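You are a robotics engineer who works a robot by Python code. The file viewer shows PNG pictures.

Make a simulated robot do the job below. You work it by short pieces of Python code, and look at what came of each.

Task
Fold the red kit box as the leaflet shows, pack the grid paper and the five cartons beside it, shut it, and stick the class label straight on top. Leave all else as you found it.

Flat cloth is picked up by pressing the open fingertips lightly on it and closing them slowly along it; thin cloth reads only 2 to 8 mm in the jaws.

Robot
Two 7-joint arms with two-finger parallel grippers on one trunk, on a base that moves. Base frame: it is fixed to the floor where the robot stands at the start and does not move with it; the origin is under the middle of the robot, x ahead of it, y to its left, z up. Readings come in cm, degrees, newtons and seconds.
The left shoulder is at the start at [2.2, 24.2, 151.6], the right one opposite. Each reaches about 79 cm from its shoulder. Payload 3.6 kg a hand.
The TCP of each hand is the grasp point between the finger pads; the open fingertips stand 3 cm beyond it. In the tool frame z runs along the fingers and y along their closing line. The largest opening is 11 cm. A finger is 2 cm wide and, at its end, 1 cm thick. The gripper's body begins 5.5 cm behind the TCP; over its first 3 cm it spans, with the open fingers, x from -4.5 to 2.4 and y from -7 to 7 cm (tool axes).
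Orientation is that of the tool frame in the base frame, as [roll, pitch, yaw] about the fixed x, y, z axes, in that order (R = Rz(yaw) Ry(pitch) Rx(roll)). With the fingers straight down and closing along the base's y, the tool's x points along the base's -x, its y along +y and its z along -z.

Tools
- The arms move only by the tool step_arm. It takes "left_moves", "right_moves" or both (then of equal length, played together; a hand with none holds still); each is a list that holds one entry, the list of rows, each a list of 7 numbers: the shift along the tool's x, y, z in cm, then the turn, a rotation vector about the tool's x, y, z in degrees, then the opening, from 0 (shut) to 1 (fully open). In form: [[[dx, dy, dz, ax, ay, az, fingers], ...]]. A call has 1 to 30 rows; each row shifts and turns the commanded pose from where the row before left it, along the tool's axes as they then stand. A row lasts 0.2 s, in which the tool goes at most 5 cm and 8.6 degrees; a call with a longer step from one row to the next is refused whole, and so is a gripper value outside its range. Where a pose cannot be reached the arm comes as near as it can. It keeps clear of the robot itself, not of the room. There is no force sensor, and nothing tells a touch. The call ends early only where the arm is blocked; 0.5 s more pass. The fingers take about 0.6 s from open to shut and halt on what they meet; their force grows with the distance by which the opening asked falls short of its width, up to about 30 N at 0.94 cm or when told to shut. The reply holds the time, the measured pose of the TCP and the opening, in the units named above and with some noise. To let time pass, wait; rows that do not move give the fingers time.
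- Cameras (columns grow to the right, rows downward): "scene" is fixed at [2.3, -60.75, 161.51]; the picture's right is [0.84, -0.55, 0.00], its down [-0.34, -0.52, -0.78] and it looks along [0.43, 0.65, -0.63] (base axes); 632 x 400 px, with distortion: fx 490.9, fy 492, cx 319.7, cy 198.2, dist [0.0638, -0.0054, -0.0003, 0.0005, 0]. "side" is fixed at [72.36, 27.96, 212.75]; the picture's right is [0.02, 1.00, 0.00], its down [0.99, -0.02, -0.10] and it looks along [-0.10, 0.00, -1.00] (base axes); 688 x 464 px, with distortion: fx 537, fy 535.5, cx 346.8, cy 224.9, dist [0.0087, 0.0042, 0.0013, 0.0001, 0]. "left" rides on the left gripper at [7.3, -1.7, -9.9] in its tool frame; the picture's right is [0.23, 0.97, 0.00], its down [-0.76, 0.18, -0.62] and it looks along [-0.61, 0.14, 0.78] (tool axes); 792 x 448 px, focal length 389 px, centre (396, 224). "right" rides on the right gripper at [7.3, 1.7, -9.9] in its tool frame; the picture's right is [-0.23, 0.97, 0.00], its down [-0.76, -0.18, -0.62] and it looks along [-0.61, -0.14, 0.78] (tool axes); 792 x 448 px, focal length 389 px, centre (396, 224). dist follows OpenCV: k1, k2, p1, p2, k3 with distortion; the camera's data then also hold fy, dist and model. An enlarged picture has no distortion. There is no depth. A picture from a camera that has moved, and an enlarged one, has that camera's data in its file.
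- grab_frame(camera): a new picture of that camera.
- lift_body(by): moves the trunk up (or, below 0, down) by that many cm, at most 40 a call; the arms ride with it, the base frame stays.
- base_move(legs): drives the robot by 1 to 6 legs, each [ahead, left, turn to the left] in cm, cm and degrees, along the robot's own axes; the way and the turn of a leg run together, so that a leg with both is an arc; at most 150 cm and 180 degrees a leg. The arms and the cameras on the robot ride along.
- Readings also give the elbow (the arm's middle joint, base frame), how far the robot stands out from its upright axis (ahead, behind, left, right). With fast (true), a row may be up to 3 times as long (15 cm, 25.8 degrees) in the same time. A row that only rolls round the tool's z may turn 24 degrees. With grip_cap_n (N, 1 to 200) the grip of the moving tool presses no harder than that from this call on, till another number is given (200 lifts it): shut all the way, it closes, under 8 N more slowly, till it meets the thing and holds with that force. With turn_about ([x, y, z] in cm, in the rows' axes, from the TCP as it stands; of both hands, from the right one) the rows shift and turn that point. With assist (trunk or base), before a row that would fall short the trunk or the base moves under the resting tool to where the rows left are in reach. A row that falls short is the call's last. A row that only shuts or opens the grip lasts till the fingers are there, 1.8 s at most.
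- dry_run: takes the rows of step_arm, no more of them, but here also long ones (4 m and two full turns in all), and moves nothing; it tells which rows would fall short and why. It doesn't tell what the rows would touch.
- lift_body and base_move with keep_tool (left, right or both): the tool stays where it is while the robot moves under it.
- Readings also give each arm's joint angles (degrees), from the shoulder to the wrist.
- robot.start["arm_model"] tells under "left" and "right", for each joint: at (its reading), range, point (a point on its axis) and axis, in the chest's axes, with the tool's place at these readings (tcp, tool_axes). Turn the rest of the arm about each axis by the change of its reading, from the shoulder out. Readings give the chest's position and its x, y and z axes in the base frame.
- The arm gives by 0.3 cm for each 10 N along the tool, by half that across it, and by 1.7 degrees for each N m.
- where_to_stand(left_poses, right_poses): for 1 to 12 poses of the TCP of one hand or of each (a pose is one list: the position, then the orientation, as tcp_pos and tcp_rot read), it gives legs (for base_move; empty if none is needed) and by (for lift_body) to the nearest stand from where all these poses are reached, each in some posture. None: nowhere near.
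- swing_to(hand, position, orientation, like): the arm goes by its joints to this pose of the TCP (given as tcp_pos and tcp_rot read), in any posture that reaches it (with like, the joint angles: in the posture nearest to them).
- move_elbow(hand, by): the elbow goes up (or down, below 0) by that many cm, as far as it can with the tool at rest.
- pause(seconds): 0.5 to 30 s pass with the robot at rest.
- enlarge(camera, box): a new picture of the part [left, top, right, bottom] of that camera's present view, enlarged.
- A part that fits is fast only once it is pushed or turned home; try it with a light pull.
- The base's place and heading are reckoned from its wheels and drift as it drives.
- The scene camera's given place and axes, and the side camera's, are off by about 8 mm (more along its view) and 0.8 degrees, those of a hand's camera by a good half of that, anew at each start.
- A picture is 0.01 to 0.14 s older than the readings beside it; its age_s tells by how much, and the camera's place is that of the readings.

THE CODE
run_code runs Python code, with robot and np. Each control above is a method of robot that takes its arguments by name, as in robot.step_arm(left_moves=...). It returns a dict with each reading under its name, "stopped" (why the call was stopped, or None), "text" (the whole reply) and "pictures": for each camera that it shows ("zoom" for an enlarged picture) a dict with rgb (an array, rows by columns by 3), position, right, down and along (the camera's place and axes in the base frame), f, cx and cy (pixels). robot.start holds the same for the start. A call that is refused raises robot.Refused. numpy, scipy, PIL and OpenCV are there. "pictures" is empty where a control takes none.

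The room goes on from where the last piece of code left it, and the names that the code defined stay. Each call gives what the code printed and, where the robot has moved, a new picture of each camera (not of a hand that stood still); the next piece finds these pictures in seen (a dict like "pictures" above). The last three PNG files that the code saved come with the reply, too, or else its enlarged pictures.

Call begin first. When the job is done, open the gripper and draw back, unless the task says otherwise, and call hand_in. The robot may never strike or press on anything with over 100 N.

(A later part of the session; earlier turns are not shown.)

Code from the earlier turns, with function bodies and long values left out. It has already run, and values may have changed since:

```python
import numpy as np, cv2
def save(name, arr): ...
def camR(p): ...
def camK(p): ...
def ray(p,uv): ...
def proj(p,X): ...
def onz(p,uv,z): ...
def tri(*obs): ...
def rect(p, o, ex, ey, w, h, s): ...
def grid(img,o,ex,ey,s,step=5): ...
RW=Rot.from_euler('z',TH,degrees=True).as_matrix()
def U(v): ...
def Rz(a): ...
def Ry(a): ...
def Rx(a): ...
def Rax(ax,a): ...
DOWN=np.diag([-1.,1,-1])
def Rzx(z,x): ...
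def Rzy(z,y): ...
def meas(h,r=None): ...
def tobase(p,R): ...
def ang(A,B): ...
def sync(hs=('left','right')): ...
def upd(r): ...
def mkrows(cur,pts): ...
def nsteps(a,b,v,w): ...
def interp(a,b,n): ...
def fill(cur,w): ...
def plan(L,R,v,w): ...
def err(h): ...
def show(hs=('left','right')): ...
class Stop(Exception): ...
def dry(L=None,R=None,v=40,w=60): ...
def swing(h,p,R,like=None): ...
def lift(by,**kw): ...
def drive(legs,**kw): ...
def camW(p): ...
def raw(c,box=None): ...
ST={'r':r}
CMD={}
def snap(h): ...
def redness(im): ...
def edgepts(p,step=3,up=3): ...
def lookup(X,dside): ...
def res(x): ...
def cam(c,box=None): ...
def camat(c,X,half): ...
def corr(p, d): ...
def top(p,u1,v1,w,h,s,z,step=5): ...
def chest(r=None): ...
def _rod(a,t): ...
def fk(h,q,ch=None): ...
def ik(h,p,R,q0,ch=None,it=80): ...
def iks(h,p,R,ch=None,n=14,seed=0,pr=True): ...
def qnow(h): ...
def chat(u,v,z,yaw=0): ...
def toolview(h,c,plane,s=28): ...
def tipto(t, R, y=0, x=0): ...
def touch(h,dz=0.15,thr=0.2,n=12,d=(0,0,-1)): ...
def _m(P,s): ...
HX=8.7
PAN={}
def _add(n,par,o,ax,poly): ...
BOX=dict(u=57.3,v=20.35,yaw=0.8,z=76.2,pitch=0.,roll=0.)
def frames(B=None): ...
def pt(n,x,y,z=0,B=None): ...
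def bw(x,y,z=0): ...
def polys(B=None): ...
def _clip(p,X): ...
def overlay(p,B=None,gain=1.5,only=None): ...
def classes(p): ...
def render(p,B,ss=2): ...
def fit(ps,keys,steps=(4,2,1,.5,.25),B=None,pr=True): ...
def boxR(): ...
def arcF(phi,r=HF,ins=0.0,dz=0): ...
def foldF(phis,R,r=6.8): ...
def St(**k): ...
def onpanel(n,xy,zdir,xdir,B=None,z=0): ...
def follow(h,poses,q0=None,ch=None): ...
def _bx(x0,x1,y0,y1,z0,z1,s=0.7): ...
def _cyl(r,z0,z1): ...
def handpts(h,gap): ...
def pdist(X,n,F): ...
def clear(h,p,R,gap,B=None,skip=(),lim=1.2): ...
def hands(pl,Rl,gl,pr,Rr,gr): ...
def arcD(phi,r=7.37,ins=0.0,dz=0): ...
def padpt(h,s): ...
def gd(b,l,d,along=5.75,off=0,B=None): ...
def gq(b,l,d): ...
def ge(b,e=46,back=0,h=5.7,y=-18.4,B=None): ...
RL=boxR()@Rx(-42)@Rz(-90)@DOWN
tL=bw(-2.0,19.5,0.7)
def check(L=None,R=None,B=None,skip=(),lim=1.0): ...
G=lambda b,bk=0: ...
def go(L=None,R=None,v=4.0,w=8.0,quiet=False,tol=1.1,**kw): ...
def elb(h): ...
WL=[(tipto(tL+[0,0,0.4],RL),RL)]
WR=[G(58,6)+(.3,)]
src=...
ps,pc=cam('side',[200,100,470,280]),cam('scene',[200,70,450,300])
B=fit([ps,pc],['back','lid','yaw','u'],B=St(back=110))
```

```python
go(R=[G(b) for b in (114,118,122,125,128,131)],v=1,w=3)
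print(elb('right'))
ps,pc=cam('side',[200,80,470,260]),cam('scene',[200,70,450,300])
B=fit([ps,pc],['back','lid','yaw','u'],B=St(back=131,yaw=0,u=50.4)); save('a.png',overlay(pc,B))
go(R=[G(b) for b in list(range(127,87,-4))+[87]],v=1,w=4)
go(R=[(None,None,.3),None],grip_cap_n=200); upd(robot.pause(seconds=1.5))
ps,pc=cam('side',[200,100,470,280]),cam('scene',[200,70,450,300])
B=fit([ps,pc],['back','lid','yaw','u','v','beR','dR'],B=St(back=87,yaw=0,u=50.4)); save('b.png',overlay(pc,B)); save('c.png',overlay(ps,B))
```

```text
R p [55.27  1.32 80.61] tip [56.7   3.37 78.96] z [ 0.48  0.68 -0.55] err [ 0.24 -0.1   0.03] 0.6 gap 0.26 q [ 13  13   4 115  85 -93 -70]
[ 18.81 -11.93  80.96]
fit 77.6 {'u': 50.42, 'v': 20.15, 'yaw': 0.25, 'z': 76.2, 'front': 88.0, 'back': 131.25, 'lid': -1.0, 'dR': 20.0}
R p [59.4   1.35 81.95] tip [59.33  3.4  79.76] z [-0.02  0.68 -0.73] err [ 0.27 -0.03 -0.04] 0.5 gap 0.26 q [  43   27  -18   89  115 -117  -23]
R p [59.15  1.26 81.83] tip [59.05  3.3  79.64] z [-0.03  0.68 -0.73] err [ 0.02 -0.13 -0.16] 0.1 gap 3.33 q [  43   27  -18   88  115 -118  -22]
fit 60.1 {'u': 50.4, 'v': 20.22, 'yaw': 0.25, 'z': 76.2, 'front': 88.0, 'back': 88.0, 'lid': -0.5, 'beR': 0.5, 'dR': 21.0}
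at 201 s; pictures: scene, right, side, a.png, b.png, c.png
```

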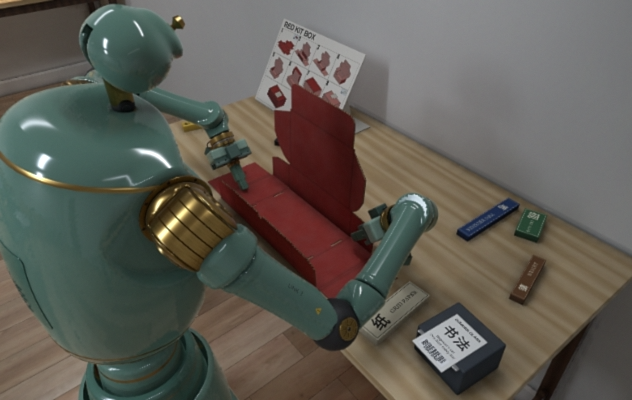

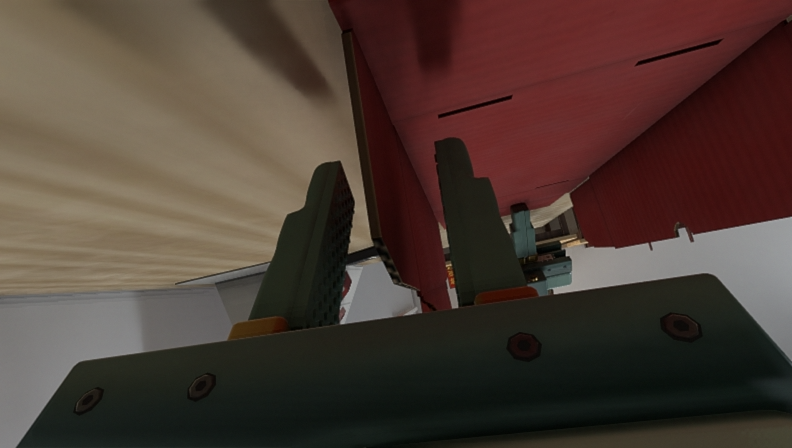

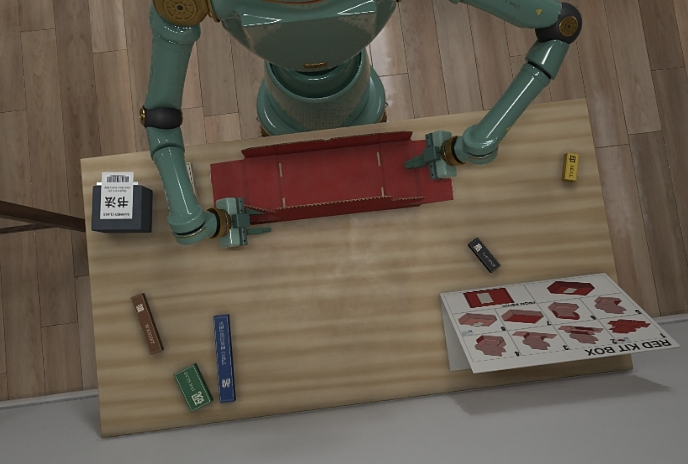

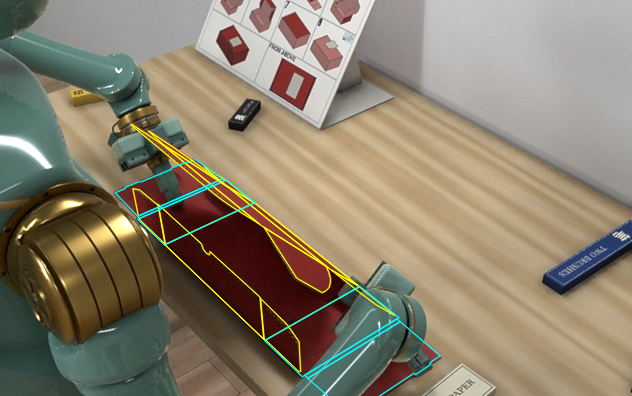

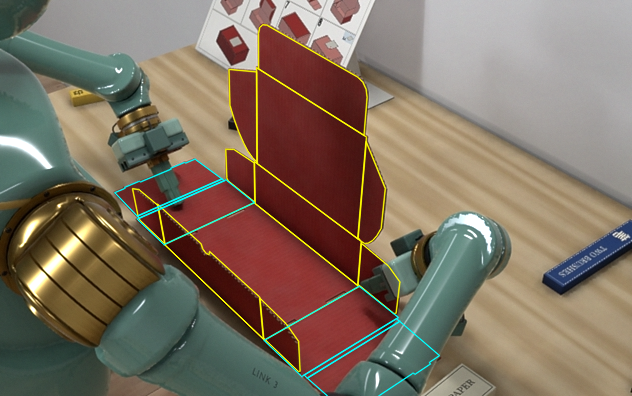

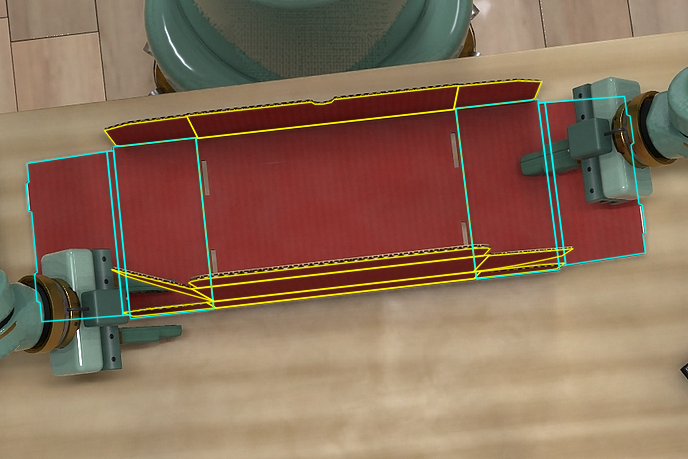

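```python
BOX.update(B); BOX.update(lid=0,beR=0)
go(R=[G(88,8)],L=[(CMD['left'][0]+[0,3,6],)],v=2)
open('lib7.py','w').write('''
def inpoly(L,P):
    A=P; d=np.roll(P,-1,0)-A; y=L[:,None,1]
    return (((A[:,1]>y)!=((A+d)[:,1]>y))&(L[:,None,0]<d[:,0]*(y-A[:,1])/np.where(d[:,1]==0,1e-9,d[:,1])+A[:,0])).sum(1)%2==1
def contact(h,n,xy,R,B,gap=0,finger=None,side=-1,y=0):
    # TCP so that the finger(s), tip over flat point xy of panel n, just touch its outer (side=-1) or inner face
    Q,t=frames(B)[n]; H=handpts(h,gap); P=np.vstack([H['f0'],H['f1']]) if finger is None else H[finger]
    p=tipto(Q@np.array([xy[0],xy[1],0.])+t,R,y=y); L=(P@R.T+p-t)@Q; m=inpoly(L,PAN[n]['poly'][:,:2])
    d=(-side*L[m,2]).max()+0.13
    return p+side*d*Q[:,2]
def lean(az,tilt,spin):
    # hand leans (its wrist lies) toward azimuth az in the box frame, by tilt from upright; spin: yaw of the upright hand
    return Rz(BOX['yaw'])@Rax([-np.sin(np.radians(az)),np.cos(np.radians(az)),0],tilt)@Rz(spin)@DOWN
''')
exec(open('lib7.py').read())
def earB(s,gm):
    h='right' if s<0 else 'left'; n='beR' if s<0 else 'beL'
    k=np.clip(gm/130,0,1); R=lean(s*(90+45*k),40-10*k,-s*(90-45*k))
    return contact(h,n,(HX+3.6,s*19.0),R,St(**{n:gm})),R
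def earF(s,gm):
    h='right' if s<0 else 'left'; n='feR' if s<0 else 'feL'
    k=np.clip(gm/130,0,1); R=lean(s*90,12,-s*(90+40*k))
    return contact(h,n,(-HX-4.0,s*19.0),R,St(**{n:gm})),R
RL=lean(90,0,-10); tL=bw(-1,5,0.08)
for gm in (-8,0,20,45,70,90,110,133): print(gm,earB(-1,gm)[0],clear('right',*earB(-1,gm),0,St(beR=max(gm,0)),lim=1.5),'%.1f'%hands(tipto(tL,RL),RL,7,*earB(-1,gm),0))
for gm in (-8,0,20,45,70,90,110,133): print(gm,earF(-1,gm)[0],clear('right',*earF(-1,gm),0,St(beR=90,feR=max(gm,0)),lim=1.5),'%.1f'%hands(tipto(tL,RL),RL,7,*earF(-1,gm),0))
print(clear('left',tipto(tL,RL),RL,7,lim=2))
dry(R=[earB(-1,g_) for g_ in (-10,20,45,70,90,110,133)]+[earF(-1,g_) for g_ in (-10,45,90,133)])
dry(L=[(tipto(tL+[0,0,10],RL),RL),(tipto(tL,RL),RL)])
```

```text
L p [48.47 44.75 84.68] tip [48.45 42.75 82.44] z [-0.01 -0.67 -0.75] err [ 0.03  0.05 -0.1 ] 0.3 gap 0.01 q [ 72  74 -78 113 132 -64 -50]
R p [59.72 -3.71 87.61] tip [59.61 -1.66 85.42] z [-0.03  0.68 -0.73] err [ 0.1   0.18 -0.23] 0.3 gap 3.33 q [  49   35  -18   89  128 -124  -19]
-8 [62.09 -0.32 82.  ] ['f1-beR 1.2'] 20.2
0 [61.   -0.66 82.04] ['f1-beR 0.1'] 19.9
20 [58.35 -0.71 82.17] ['f1-beR 0.1', 'f0-beR 1.2'] 18.9
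45 [55.59  0.29 82.32] ['f1-beR 0.1', 'f0-beR 1.0'] 17.2
70 [53.46  2.29 82.45] ['f1-beR 0.1', 'f0-beR 0.8'] 15.0
90 [52.45  4.47 82.52] ['f1-beR 0.1', 'f0-beR 0.6'] 12.9
110 [52.26  6.88 82.57] ['f1-beR 0.1', 'f0-beR 0.4', 'rail-dR 1.3'] 9.8
133 [53.13  9.52 82.57] ['f1-beR 0.1', 'f0-beR 0.2'] 6.3
-8 [38.95  0.87 83.04] ['f0-feR 1.1'] 16.7
0 [39.96  0.56 83.07] ['f0-feR 0.1'] 16.7
20 [42.12  0.36 83.15] ['f1-feR 1.4', 'f0-feR 0.1'] 16.3
45 [44.78  1.25 83.24] ['f1-feR 1.0', 'f0-feR 0.1'] 15.0
70 [46.7   3.07 83.31] ['f1-feR 0.8', 'f0-feR 0.1'] 12.9
90 [47.57  5.09 83.34] ['f1-feR 0.6', 'f0-feR 0.1'] 10.5
110 [47.65  7.34 83.34] ['f1-feR 0.4', 'f0-feR 0.1'] 7.8
133 [46.76  9.73 83.31] ['f1-feR 0.1', 'f0-feR 0.2'] 5.2
['f1-table 0.2', 'f1-base 0.1', 'f0-table 0.2', 'f0-base 0.1']
every row is in reach
every row is in reach
at 203 s; pictures: scene, right, left, side
```

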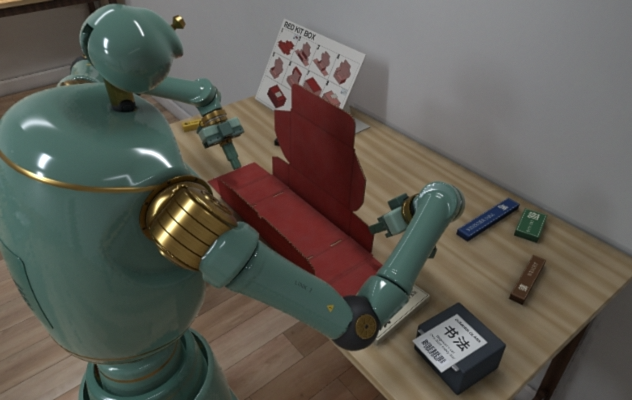

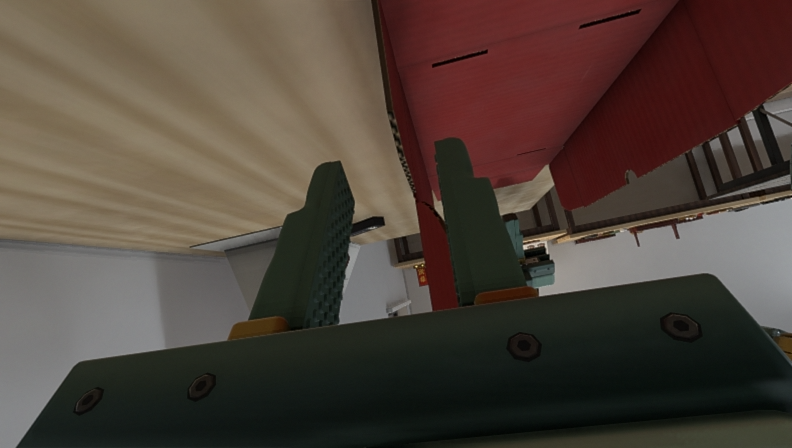

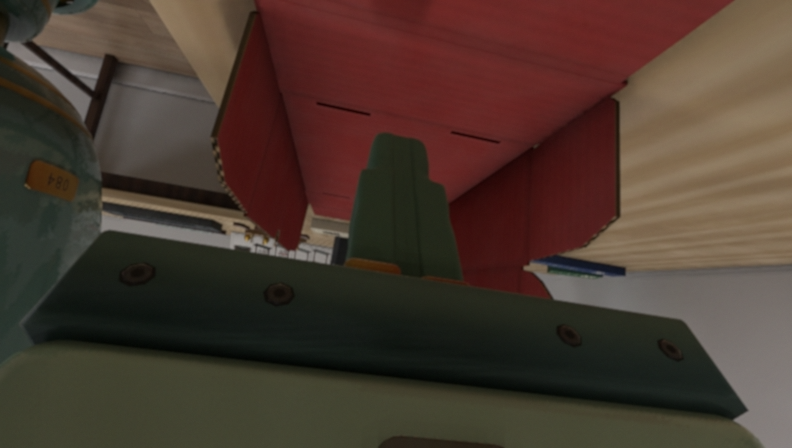

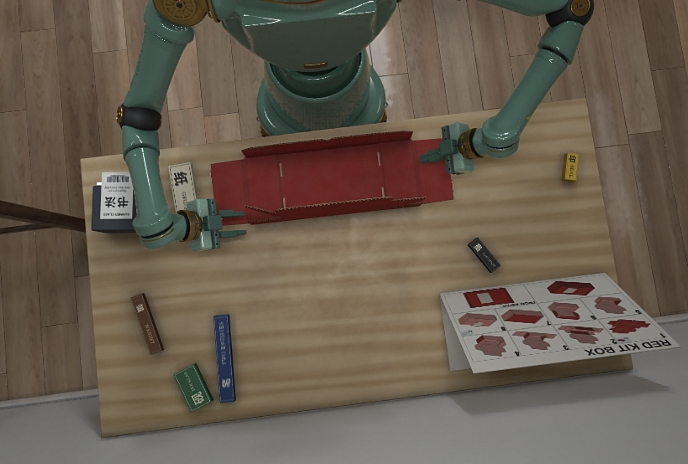

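```python
WL=[(tipto(tL+[0,12,10],RL),RL,7/11),(tipto(tL+[0,2,6],RL),RL),(tipto(tL+[0,0,0.4],RL),RL)]
p,R=earB(-1,-12)
WR=[(p-R[:,2]*7,R,0),(p-R[:,2]*3,R),(p,R)]
check(WL,WR)
go(L=WL,R=WR,v=2.5,w=7)
touch('left',0.15,0.35)
go(R=[earB(-1,g_) for g_ in list(range(0,131,10))+[132]],v=0.9,w=4)
a=cam('side',[230,120,350,240]); a1=cam('right')
go(R=[earB(-1,g_) for g_ in (120,105,90,80,72)],v=1.0,w=4)
b=cam('side',[230,120,350,240]); b1=cam('right')
save('a.png',np.hstack([overlay(a,St(beR=132)),overlay(b,St(beR=90))])); save('b.png',np.vstack([overlay(a1,St(beR=132)),overlay(b1,St(beR=90))]))
```

```text
n 27 hands 20.4 {'l:f1-table': (0.6, 26), 'l:f1-base': (0.5, 26), 'l:f0-table': (0.6, 26), 'l:f0-base': (0.5, 26)}
L p [49.33 25.37 79.45] tip [49.34 25.39 76.45] z [ 0.  0. -1.] err [-0.05  0.15 -0.23] 0.4 gap 7.01 q [  92   22 -102  107  104  -93  105]
R p [62.95  0.09 81.89] tip [62.93  2.03 79.61] z [-0.01  0.65 -0.76] err [ 0.26  0.15 -0.09] 0.5 gap 0.0 q [  49   24  -18   79  112 -119  -28]
left touch at [49.32 25.22 79.17] e 0.39 k 5
R p [53.06  9.37 82.61] tip [54.12 10.45 80.01] z [ 0.35  0.36 -0.87] err [ 0.   -0.05  0.03] 0.2 gap 0.0 q [  32   20  -30  123   73 -118   41]
R p [53.53  2.54 82.46] tip [54.25  4.09 80.  ] z [ 0.24  0.52 -0.82] err [0.21 0.05 0.  ] 0.4 gap 0.0 q [  28   31  -17  119   92 -109    7]
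at 220 s; pictures: scene, right, left, side, a.png, b.png
```

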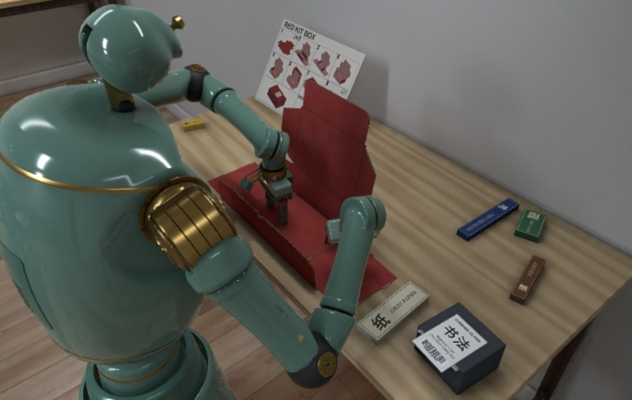

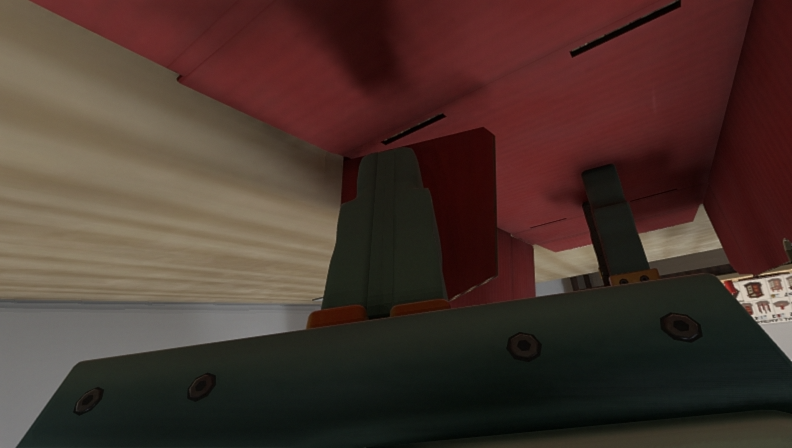

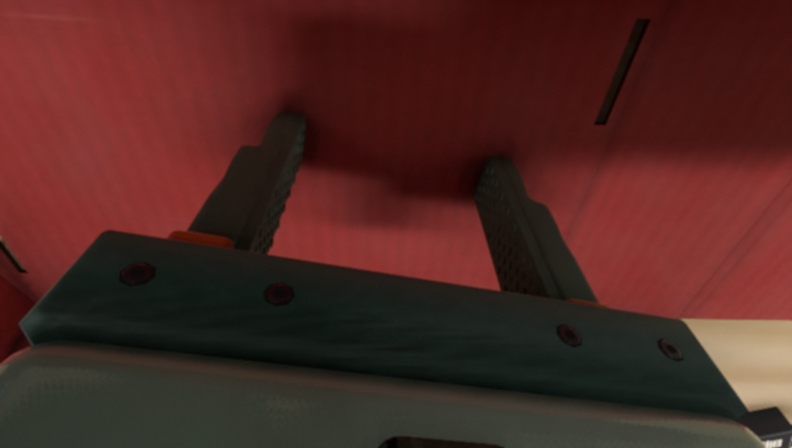

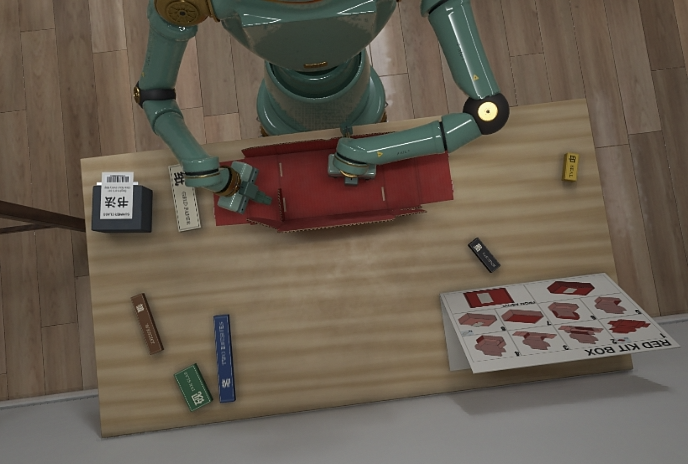

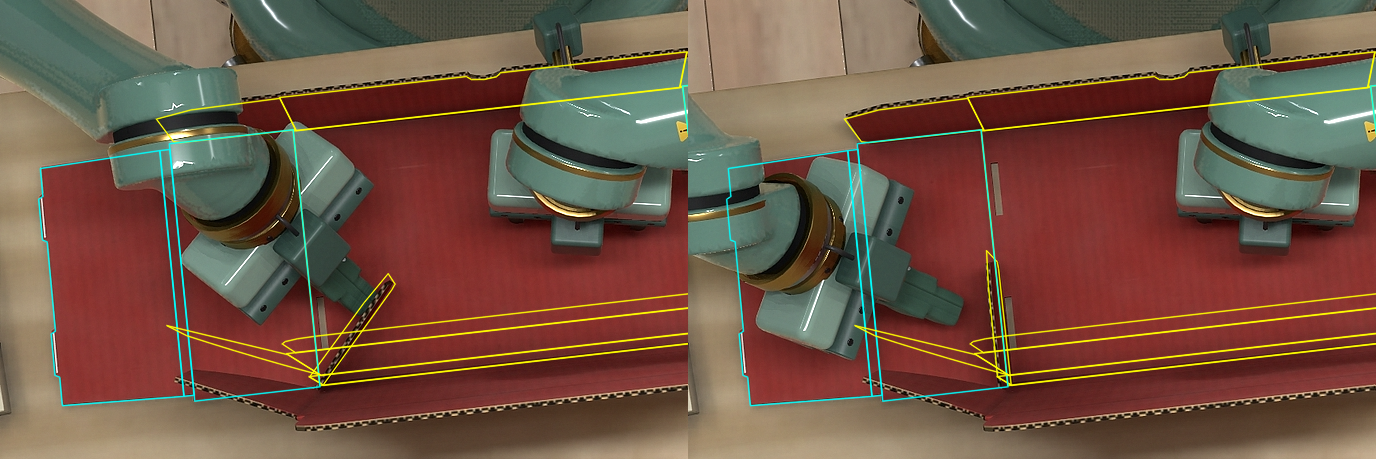

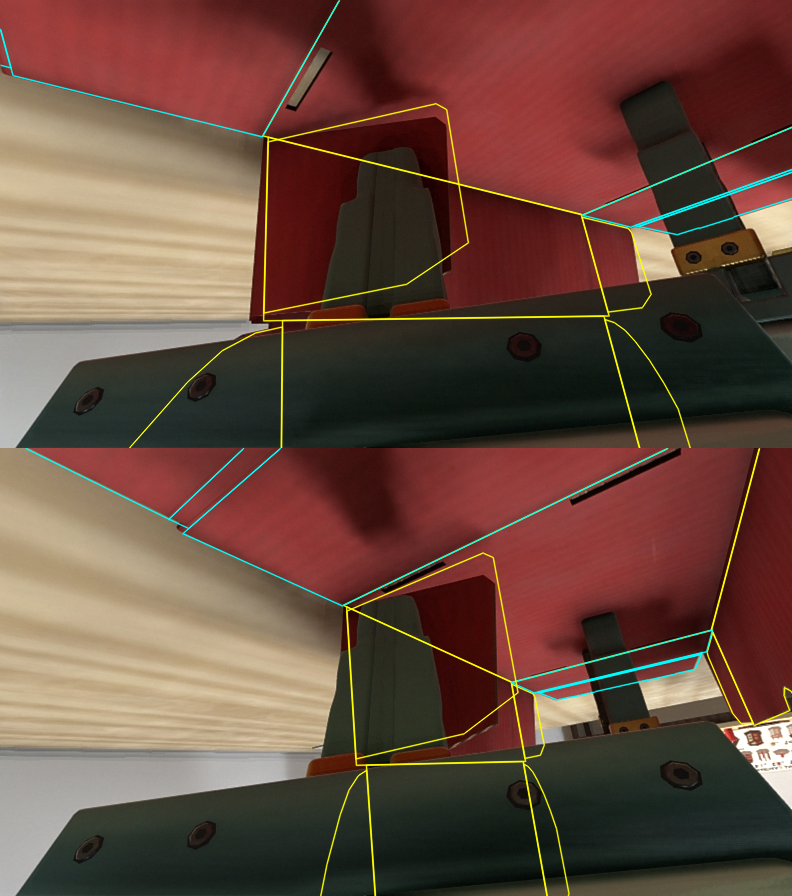

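```python
BOX.update(beR=90,back=78)
go(R=[(CMD['right'][0]+[-3,-6,7],)],v=2,quiet=True)
ps,pc=cam('side',[200,100,470,280]),cam('scene',[200,70,450,300])
B=fit([ps,pc],['back','lid','yaw','u','v','front'],steps=(2,1,.5)); BOX.update(B); BOX['lid']=0
def twistF(s,gm,up=0):
    n='feR' if s<0 else 'feL'
    return onpanel(n,(-HX-7.0-up,s*18.2),[1,0,0],[0,s,0],St(**{n:gm}))
RL=lean(90,12,-80); tL=bw(0.5,8,0.2)
for gm in (0,45,90,115,133): print(gm,twistF(-1,gm)[0],clear('right',*twistF(-1,gm),.3,St(feR=gm),skip=('feR',),lim=2),'%.1f'%hands(tipto(tL,RL),RL,3,*twistF(-1,gm),0))
WL=[(CMD['left'][0]+[0,0,3],),(tipto(tL+[0,0,3],RL),RL,0),(tipto(tL+[0,0,0.4],RL),RL)]
WR=[twistF(-1,0,7)+(.3,),twistF(-1,0,0)]
check(WL,WR)
dry(R=WR+[twistF(-1,g_) for g_ in (45,90,133)])
```

```text
fit 64.9 {'u': 50.3, 'v': 20.12, 'yaw': 0.12, 'z': 76.2, 'front': 88.5, 'back': 80.0, 'beR': 90.0, 'dR': 21.0}
0 [41.46  1.91 83.2 ] [] 20.3
45 [45.09  3.42 83.29] [] 16.5
90 [46.59  7.07 83.33] [] 12.8
115 [46.11  9.24 83.32] [] 11.1
133 [45.2  10.58 83.3 ] ['f0-front 1.9'] 9.6
n 22 hands 14.7 {'l:f1-table': (0.1, 0), 'l:f1-base': (0.0, 0), 'l:f0-table': (0.1, 0), 'l:f0-base': (0.0, 0)}
every row is in reach
at 221 s; pictures: scene, right, side, 346_zoom.png, 347_zoom.png
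```

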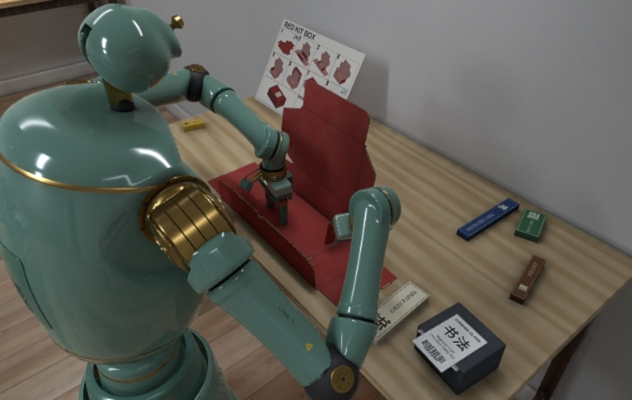

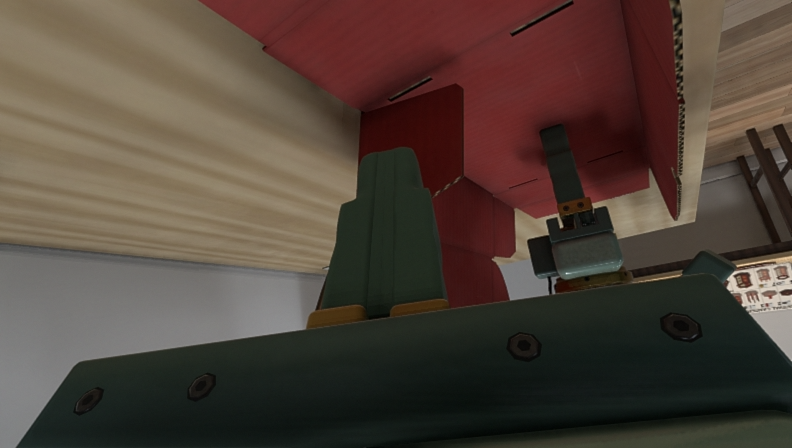

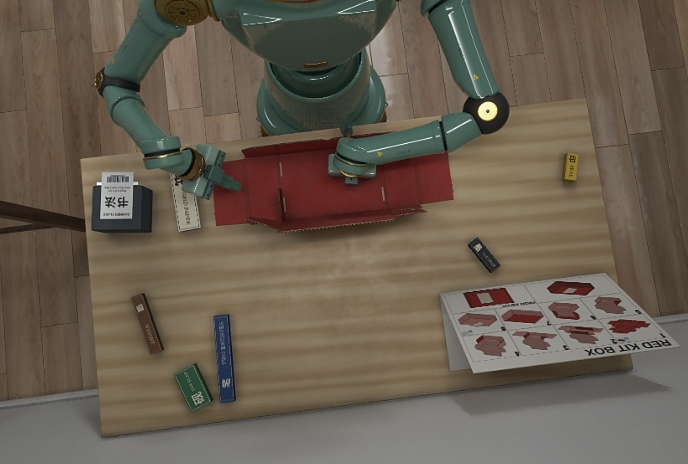

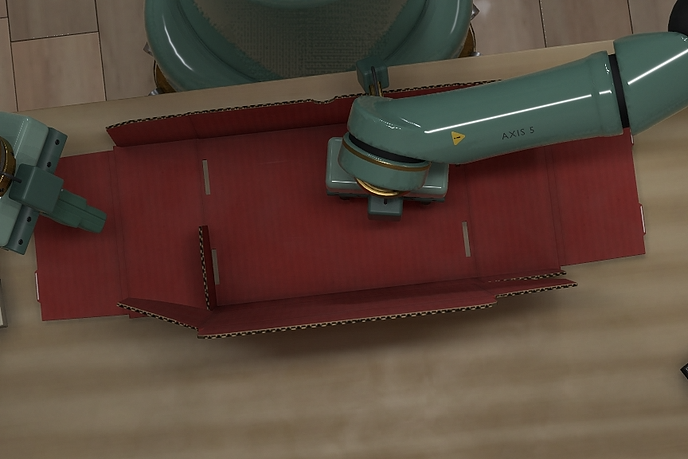

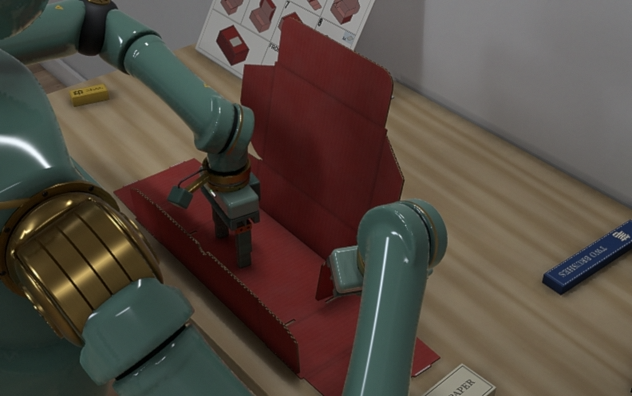

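```python
go(L=[(CMD['left'][0]+[0,2,6],),([49,42,96],lean(90,12,-80))],R=[twistF(-1,0,7)+(.3,)],v=3)
go(R=[twistF(-1,0,0)],v=1.5)
save('a.png',overlay(cam('right')))
go(R=[(None,None,0),None],grip_cap_n=12)
go(R=[twistF(-1,g_) for g_ in list(range(7,134,7))],v=1,w=7.5)
a=cam('side',[230,120,350,240]); a1=cam('right')
go(R=[twistF(-1,g_) for g_ in (126,119,112,105,98,90)],v=1,w=7.5)
go(R=[(None,None,.22),None],grip_cap_n=200)
b1=cam('right')
save('b.png',np.vstack([overlay(a1,St(feR=133)),overlay(b1,St(feR=90))])); save('c.png',overlay(a,St(feR=133)))
```

```text
L p [48.98 42.19 95.99] tip [48.98 41.58 93.05] z [ 0.   -0.2  -0.98] err [-0.02  0.19 -0.01] 0.2 gap 7.01 q [  99   62  -79  123  132 -106   15]
R p [41.67  1.91 90.02] tip [41.74  1.91 87.02] z [ 0.02  0.   -1.  ] err [ 0.39  0.   -0.18] 0.2 gap 3.31 q [  70   46  -60  140  132 -141   51]
R p [41.68  1.85 83.11] tip [41.75  1.85 80.11] z [ 0.02  0.   -1.  ] err [ 0.22 -0.06 -0.09] 0.3 gap 3.31 q [  53   44  -57  136  115 -141   42]
R p [41.73  1.86 83.13] tip [41.8   1.87 80.13] z [ 0.02  0.   -1.  ] err [ 0.28 -0.05 -0.07] 0.4 gap 0.24 q [  53   44  -57  136  115 -141   42]
R p [45.41 10.66 83.33] tip [45.49 10.67 80.33] z [ 0.03  0.   -1.  ] err [0.2  0.08 0.03] 0.2 gap 0.24 q [  65   28  -68  123  114 -139  -86]
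R p [46.9   7.24 83.33] tip [46.97  7.25 80.33] z [ 0.02  0.   -1.  ] err [ 0.31  0.17 -0.  ] 0.3 gap 0.24 q [  68   35  -69  123  111 -130  -53]
R p [46.91  7.13 83.25] tip [46.97  7.14 80.25] z [ 0.02  0.   -1.  ] err [ 0.32  0.06 -0.08] 0.4 gap 2.45 q [  68   35  -69  123  111 -130  -53]
at 236 s; pictures: scene, right, left, side, a.png, b.png, c.png
```

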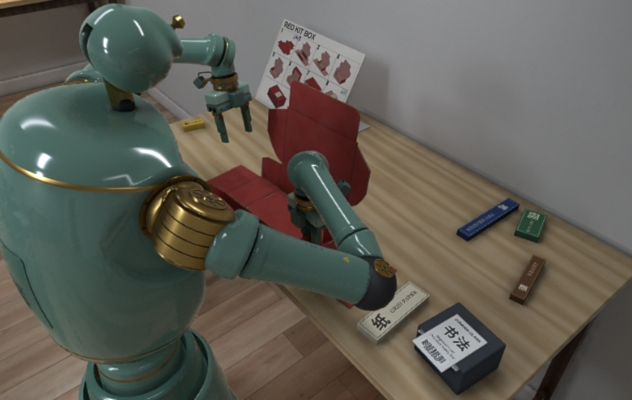

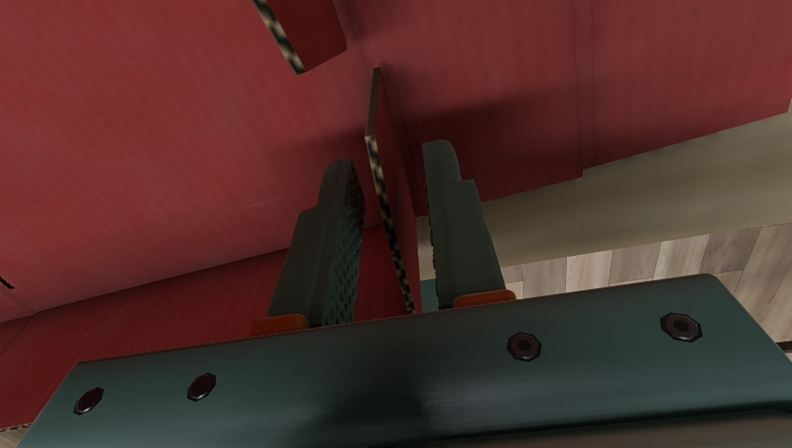

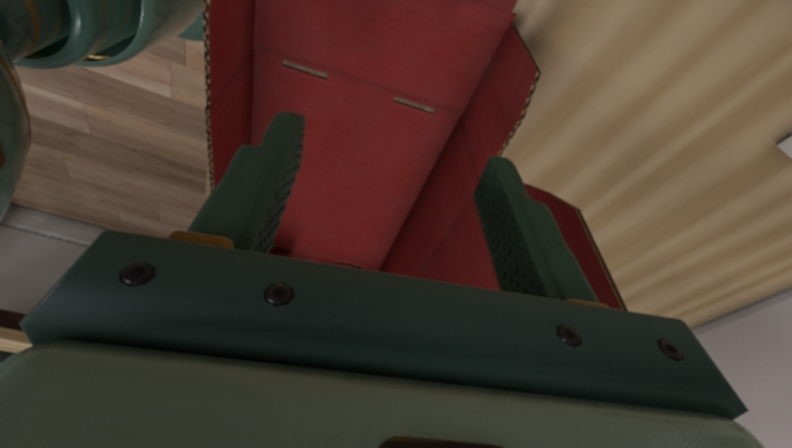

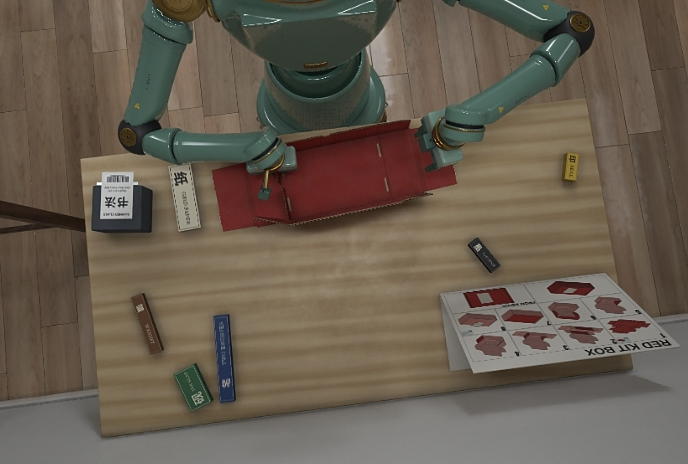

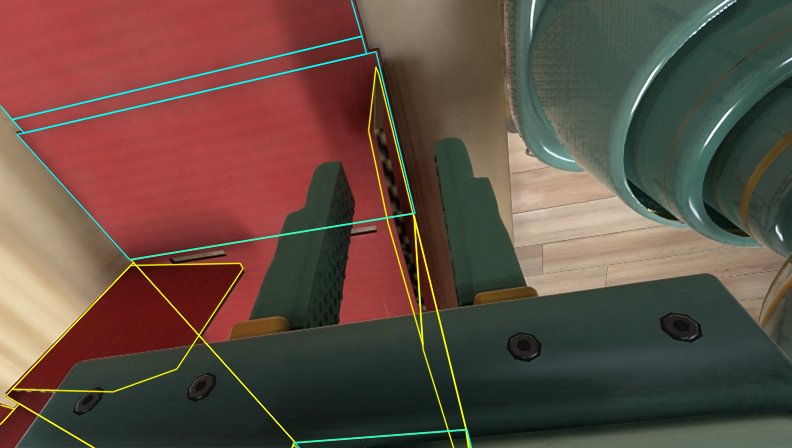

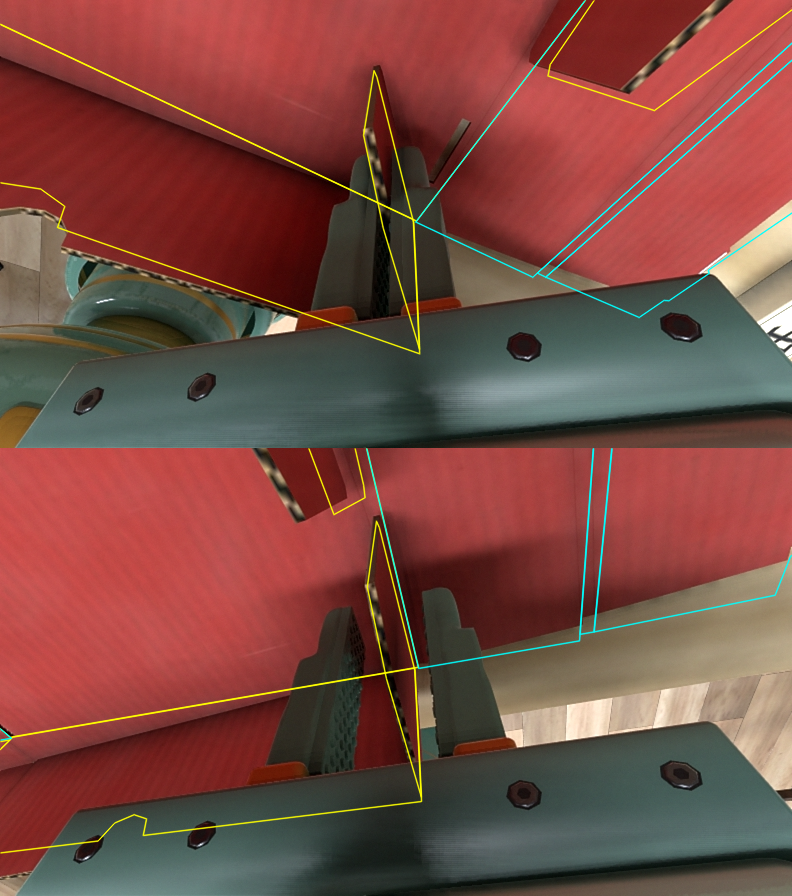

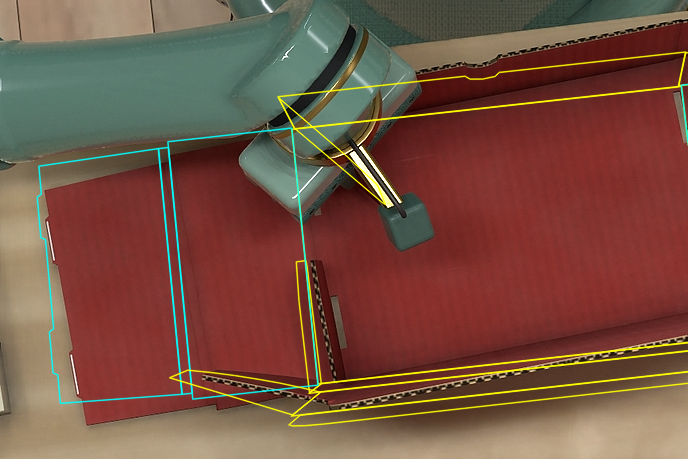

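```python
go(R=[(CMD['right'][0]+[0,0,8],),([46,-4,96],lean(90,0,120))],v=3)
ps,pc=cam('side',[200,90,470,270]),cam('scene',[200,70,450,300])
B=fit([ps,pc],['yaw','u','v','back','front'],B=St(yaw=6,u=49,v=21,feR=85),steps=(4,2,1,.5,.25)); BOX.update(B)
save('a.png',overlay(ps)); save('b.png',overlay(cam('right')))
```

```text
R p [46.44 -3.88 96.07] tip [46.44 -3.87 93.07] z [-0.  0. -1.] err [0.44 0.12 0.07] 0.3 gap 2.45 q [  97   59  -76  130  137 -123   -6]
fit 77.9 {'u': 49.3, 'v': 21.1, 'yaw': 5.38, 'z': 76.2, 'front': 88.25, 'back': 82.0, 'feR': 85.0, 'beR': 90.0, 'dR': 21.0}
at 238 s; pictures: scene, right, side, a.png, b.png
```

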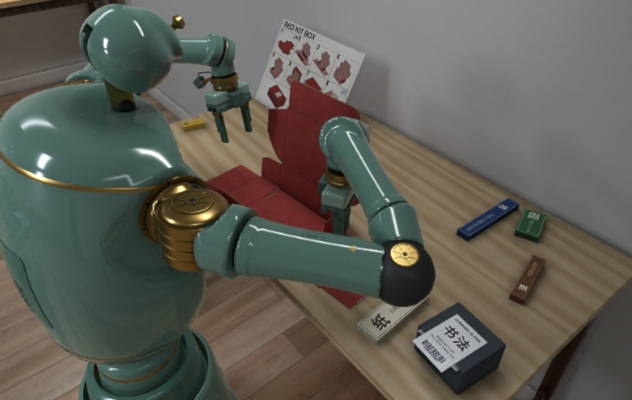

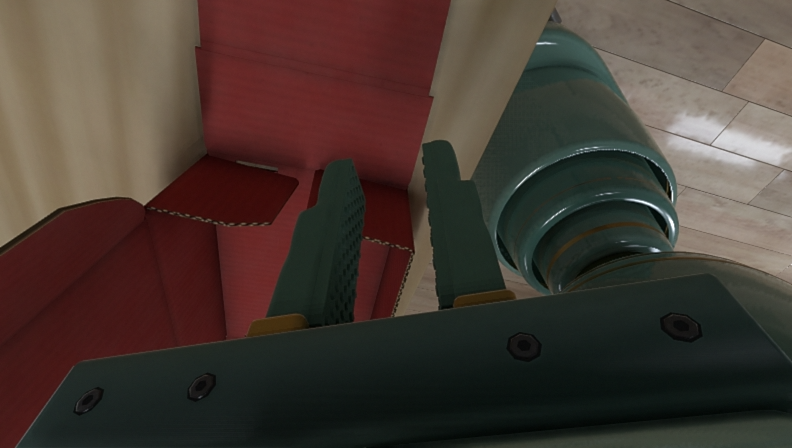

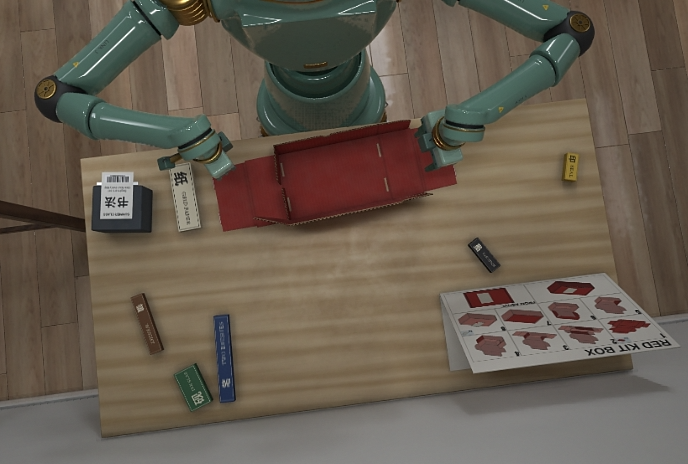

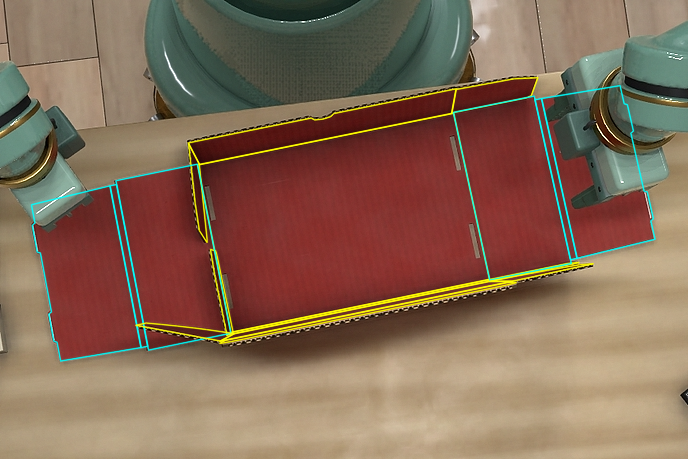

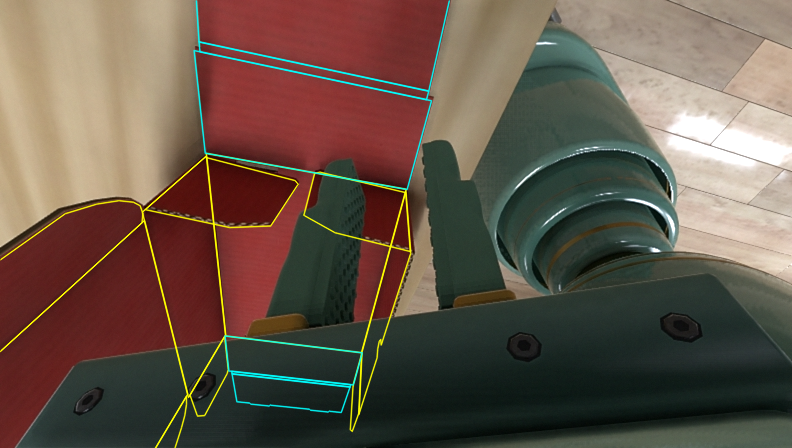

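```python
def hold(h,x,y,spin,gap,az=0,tilt=0,via=None,press=0.38):
    R=lean(az,tilt,spin); t=bw(x,y,0.08); k=h[0].upper()
    W=(via or [])+[(tipto(t+[0,0,11],R),R,gap/11),(tipto(t+[0,0,0.5],R),R)]
    o=check(**{k:W})
    bad=[q for q in o if not(q[2:4] in('f0','f1') and q[5:] in('table','base'))]
    if bad: raise Stop(str(bad))
    go(**{k:W},v=3,quiet=True); go(**{k:[(tipto(t-[0,0,0.1],R),R)]},v=0.4,quiet=True); touch(h,0.12,press)
def slide(h,u,v,yaw):
    Q=Rz(yaw-BOX['yaw']); c=bw(0,0,0); c2=np.array([u,v,c[2]])
    p,R,g=CMD[h]; go(**{h[0].upper():[(c2+Q@(p-c),Q@R)]},v=0.5,w=1.2); BOX.update(u=u,v=v,yaw=yaw)
hold('right',-0.5,-3.5,10,7)
slide('right',52.3,22.3,0)
ps,pc=cam('side',[200,100,470,280]),cam('scene',[200,70,450,300])
B=fit([ps,pc],['yaw','u','v','back','front'],steps=(2,1,.5,.25)); BOX.update(B)
save('a.png',overlay(ps))
for gm in (-8,0,45,90,110,133): print(gm,earB(1,gm)[0],clear('left',*earB(1,gm),0,St(beL=max(gm,0)),lim=1.5),'%.1f'%hands(*earB(1,gm),0,*CMD['right'][:2],7))
```

```text
n 25 hands 15.0 {'r:f1-table': (0.7, 24), 'r:f1-base': (0.6, 24), 'r:f0-table': (0.7, 24), 'r:f0-base': (0.6, 24)}
right touch at [49.3  17.78 79.35] e 0.41 k 1
R p [51.86 18.84 79.34] tip [51.86 18.84 76.34] z [-0. -0. -1.] err [0.06 0.04 0.4 ] 0.3 gap 6.95 q [  93   13 -102   95  107  -92  102]
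fit 75.8 {'u': 51.07, 'v': 21.78, 'yaw': 4.69, 'z': 76.2, 'front': 88.5, 'back': 81.75, 'feR': 85.0, 'beR': 90.0, 'dR': 21.0}
-8 [61.63 43.26 81.62] ['f0-beL 1.2'] 17.9
0 [60.52 43.55 81.77] ['f0-beL 0.1'] 17.7
45 [54.98 42.15 82.63] ['f1-beL 1.0', 'f0-beL 0.1'] 15.0
90 [52.21 37.69 83.14] ['f1-beL 0.6', 'f0-beL 0.1'] 10.7
110 [52.23 35.25 83.19] ['f1-beL 0.4', 'f0-beL 0.1'] 7.9
133 [53.34 32.68 83.09] ['f1-beL 0.2', 'f0-beL 0.1'] 4.4
at 245 s; pictures: scene, right, side, a.png
```

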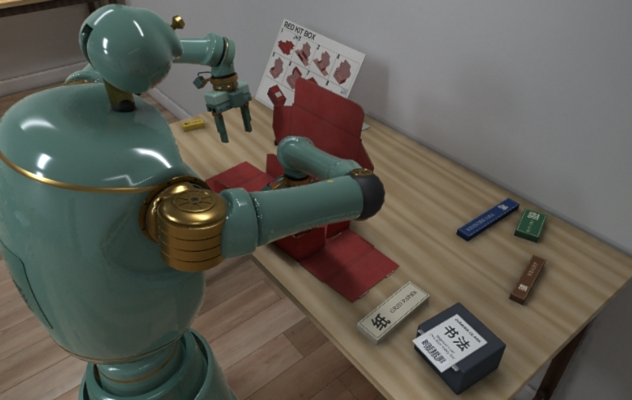

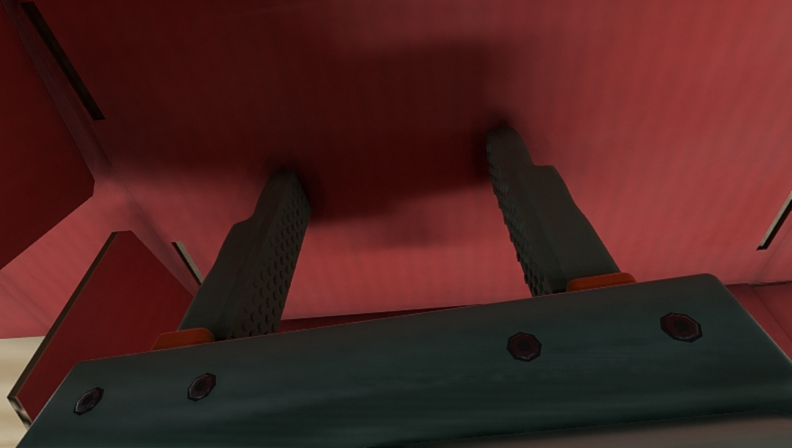

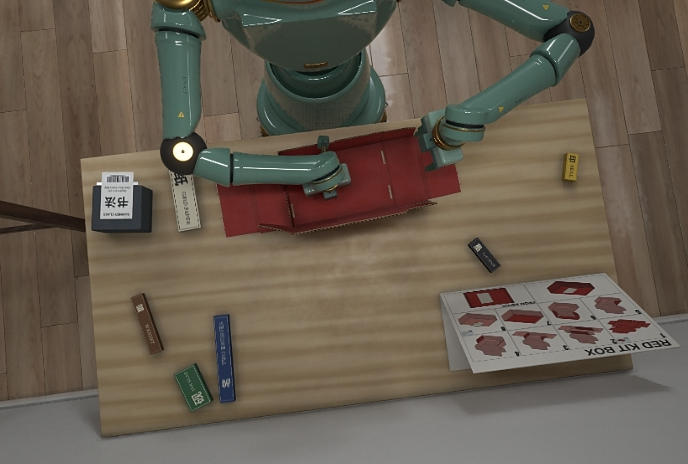

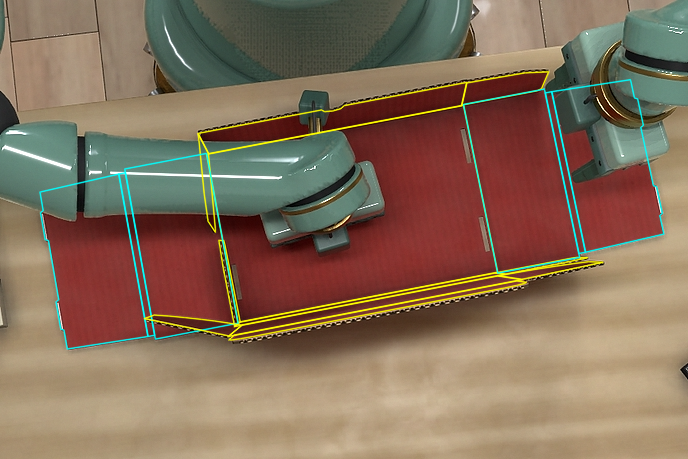

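```python
def earB(s,gm):
    h='right' if s<0 else 'left'; n='beR' if s<0 else 'beL'
    k=np.clip(gm/130,0,1); R=lean(s*(90+45*k),40-10*k,-s*(90-45*k))
    return contact(h,n,(HX+3.0,s*19.2),R,St(**{n:gm})),R
p,R=earB(1,-14)
WL=[([52,52,96],lean(90,30,-90),0),(p-R[:,2]*9,R,0),(p-R[:,2]*3,R),(p,R)]
check(L=WL)
for gm in (0,45,90,110,130): print(gm,clear('left',*earB(1,gm),0,St(beL=max(gm,0)),lim=1.5))
go(L=WL,v=2.5,w=7)
go(L=[earB(1,g_) for g_ in list(range(0,131,10))],v=0.9,w=4)
a=cam('side',[330,110,450,230]); a1=cam('left')
go(L=[earB(1,g_) for g_ in (120,105,90,80,72)],v=1.0,w=4)
b=cam('side',[330,110,450,230]); b1=cam('left')
save('a.png',np.hstack([overlay(a,St(beL=130)),overlay(b,St(beL=88))])); save('b.png',np.vstack([overlay(a1,St(beL=130)),overlay(b1,St(beL=88))]))
```

```text
n 22 hands 16.9 {}
0 ['f0-beL 0.1']
45 ['f1-beL 1.0', 'f0-beL 0.1']
90 ['f1-beL 0.6', 'f0-beL 0.1']
110 ['f1-beL 0.4', 'f0-beL 0.1']
130 ['f1-beL 0.2', 'f0-beL 0.1']
L p [62.34 43.19 80.71] tip [62.49 41.27 78.41] z [ 0.05 -0.64 -0.77] err [-0.18  0.1  -0.17] 0.2 gap 0.01 q [ 71  50 -71  79 130 -75 -50]
L p [52.76 32.89 82.33] tip [53.9  31.93 79.73] z [ 0.38 -0.32 -0.87] err [-0.13  0.06 -0.21] 0.1 gap 0.01 q [ 71  50 -79 125  70 -77  58]
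L p [52.46 39.91 82.32] tip [53.31 38.45 79.84] z [ 0.28 -0.49 -0.83] err [-0.17  0.12 -0.1 ] 0.4 gap 0.01 q [ 69  65 -77 121  88 -56   8]
at 258 s; pictures: scene, left, side, a.png, b.png
```

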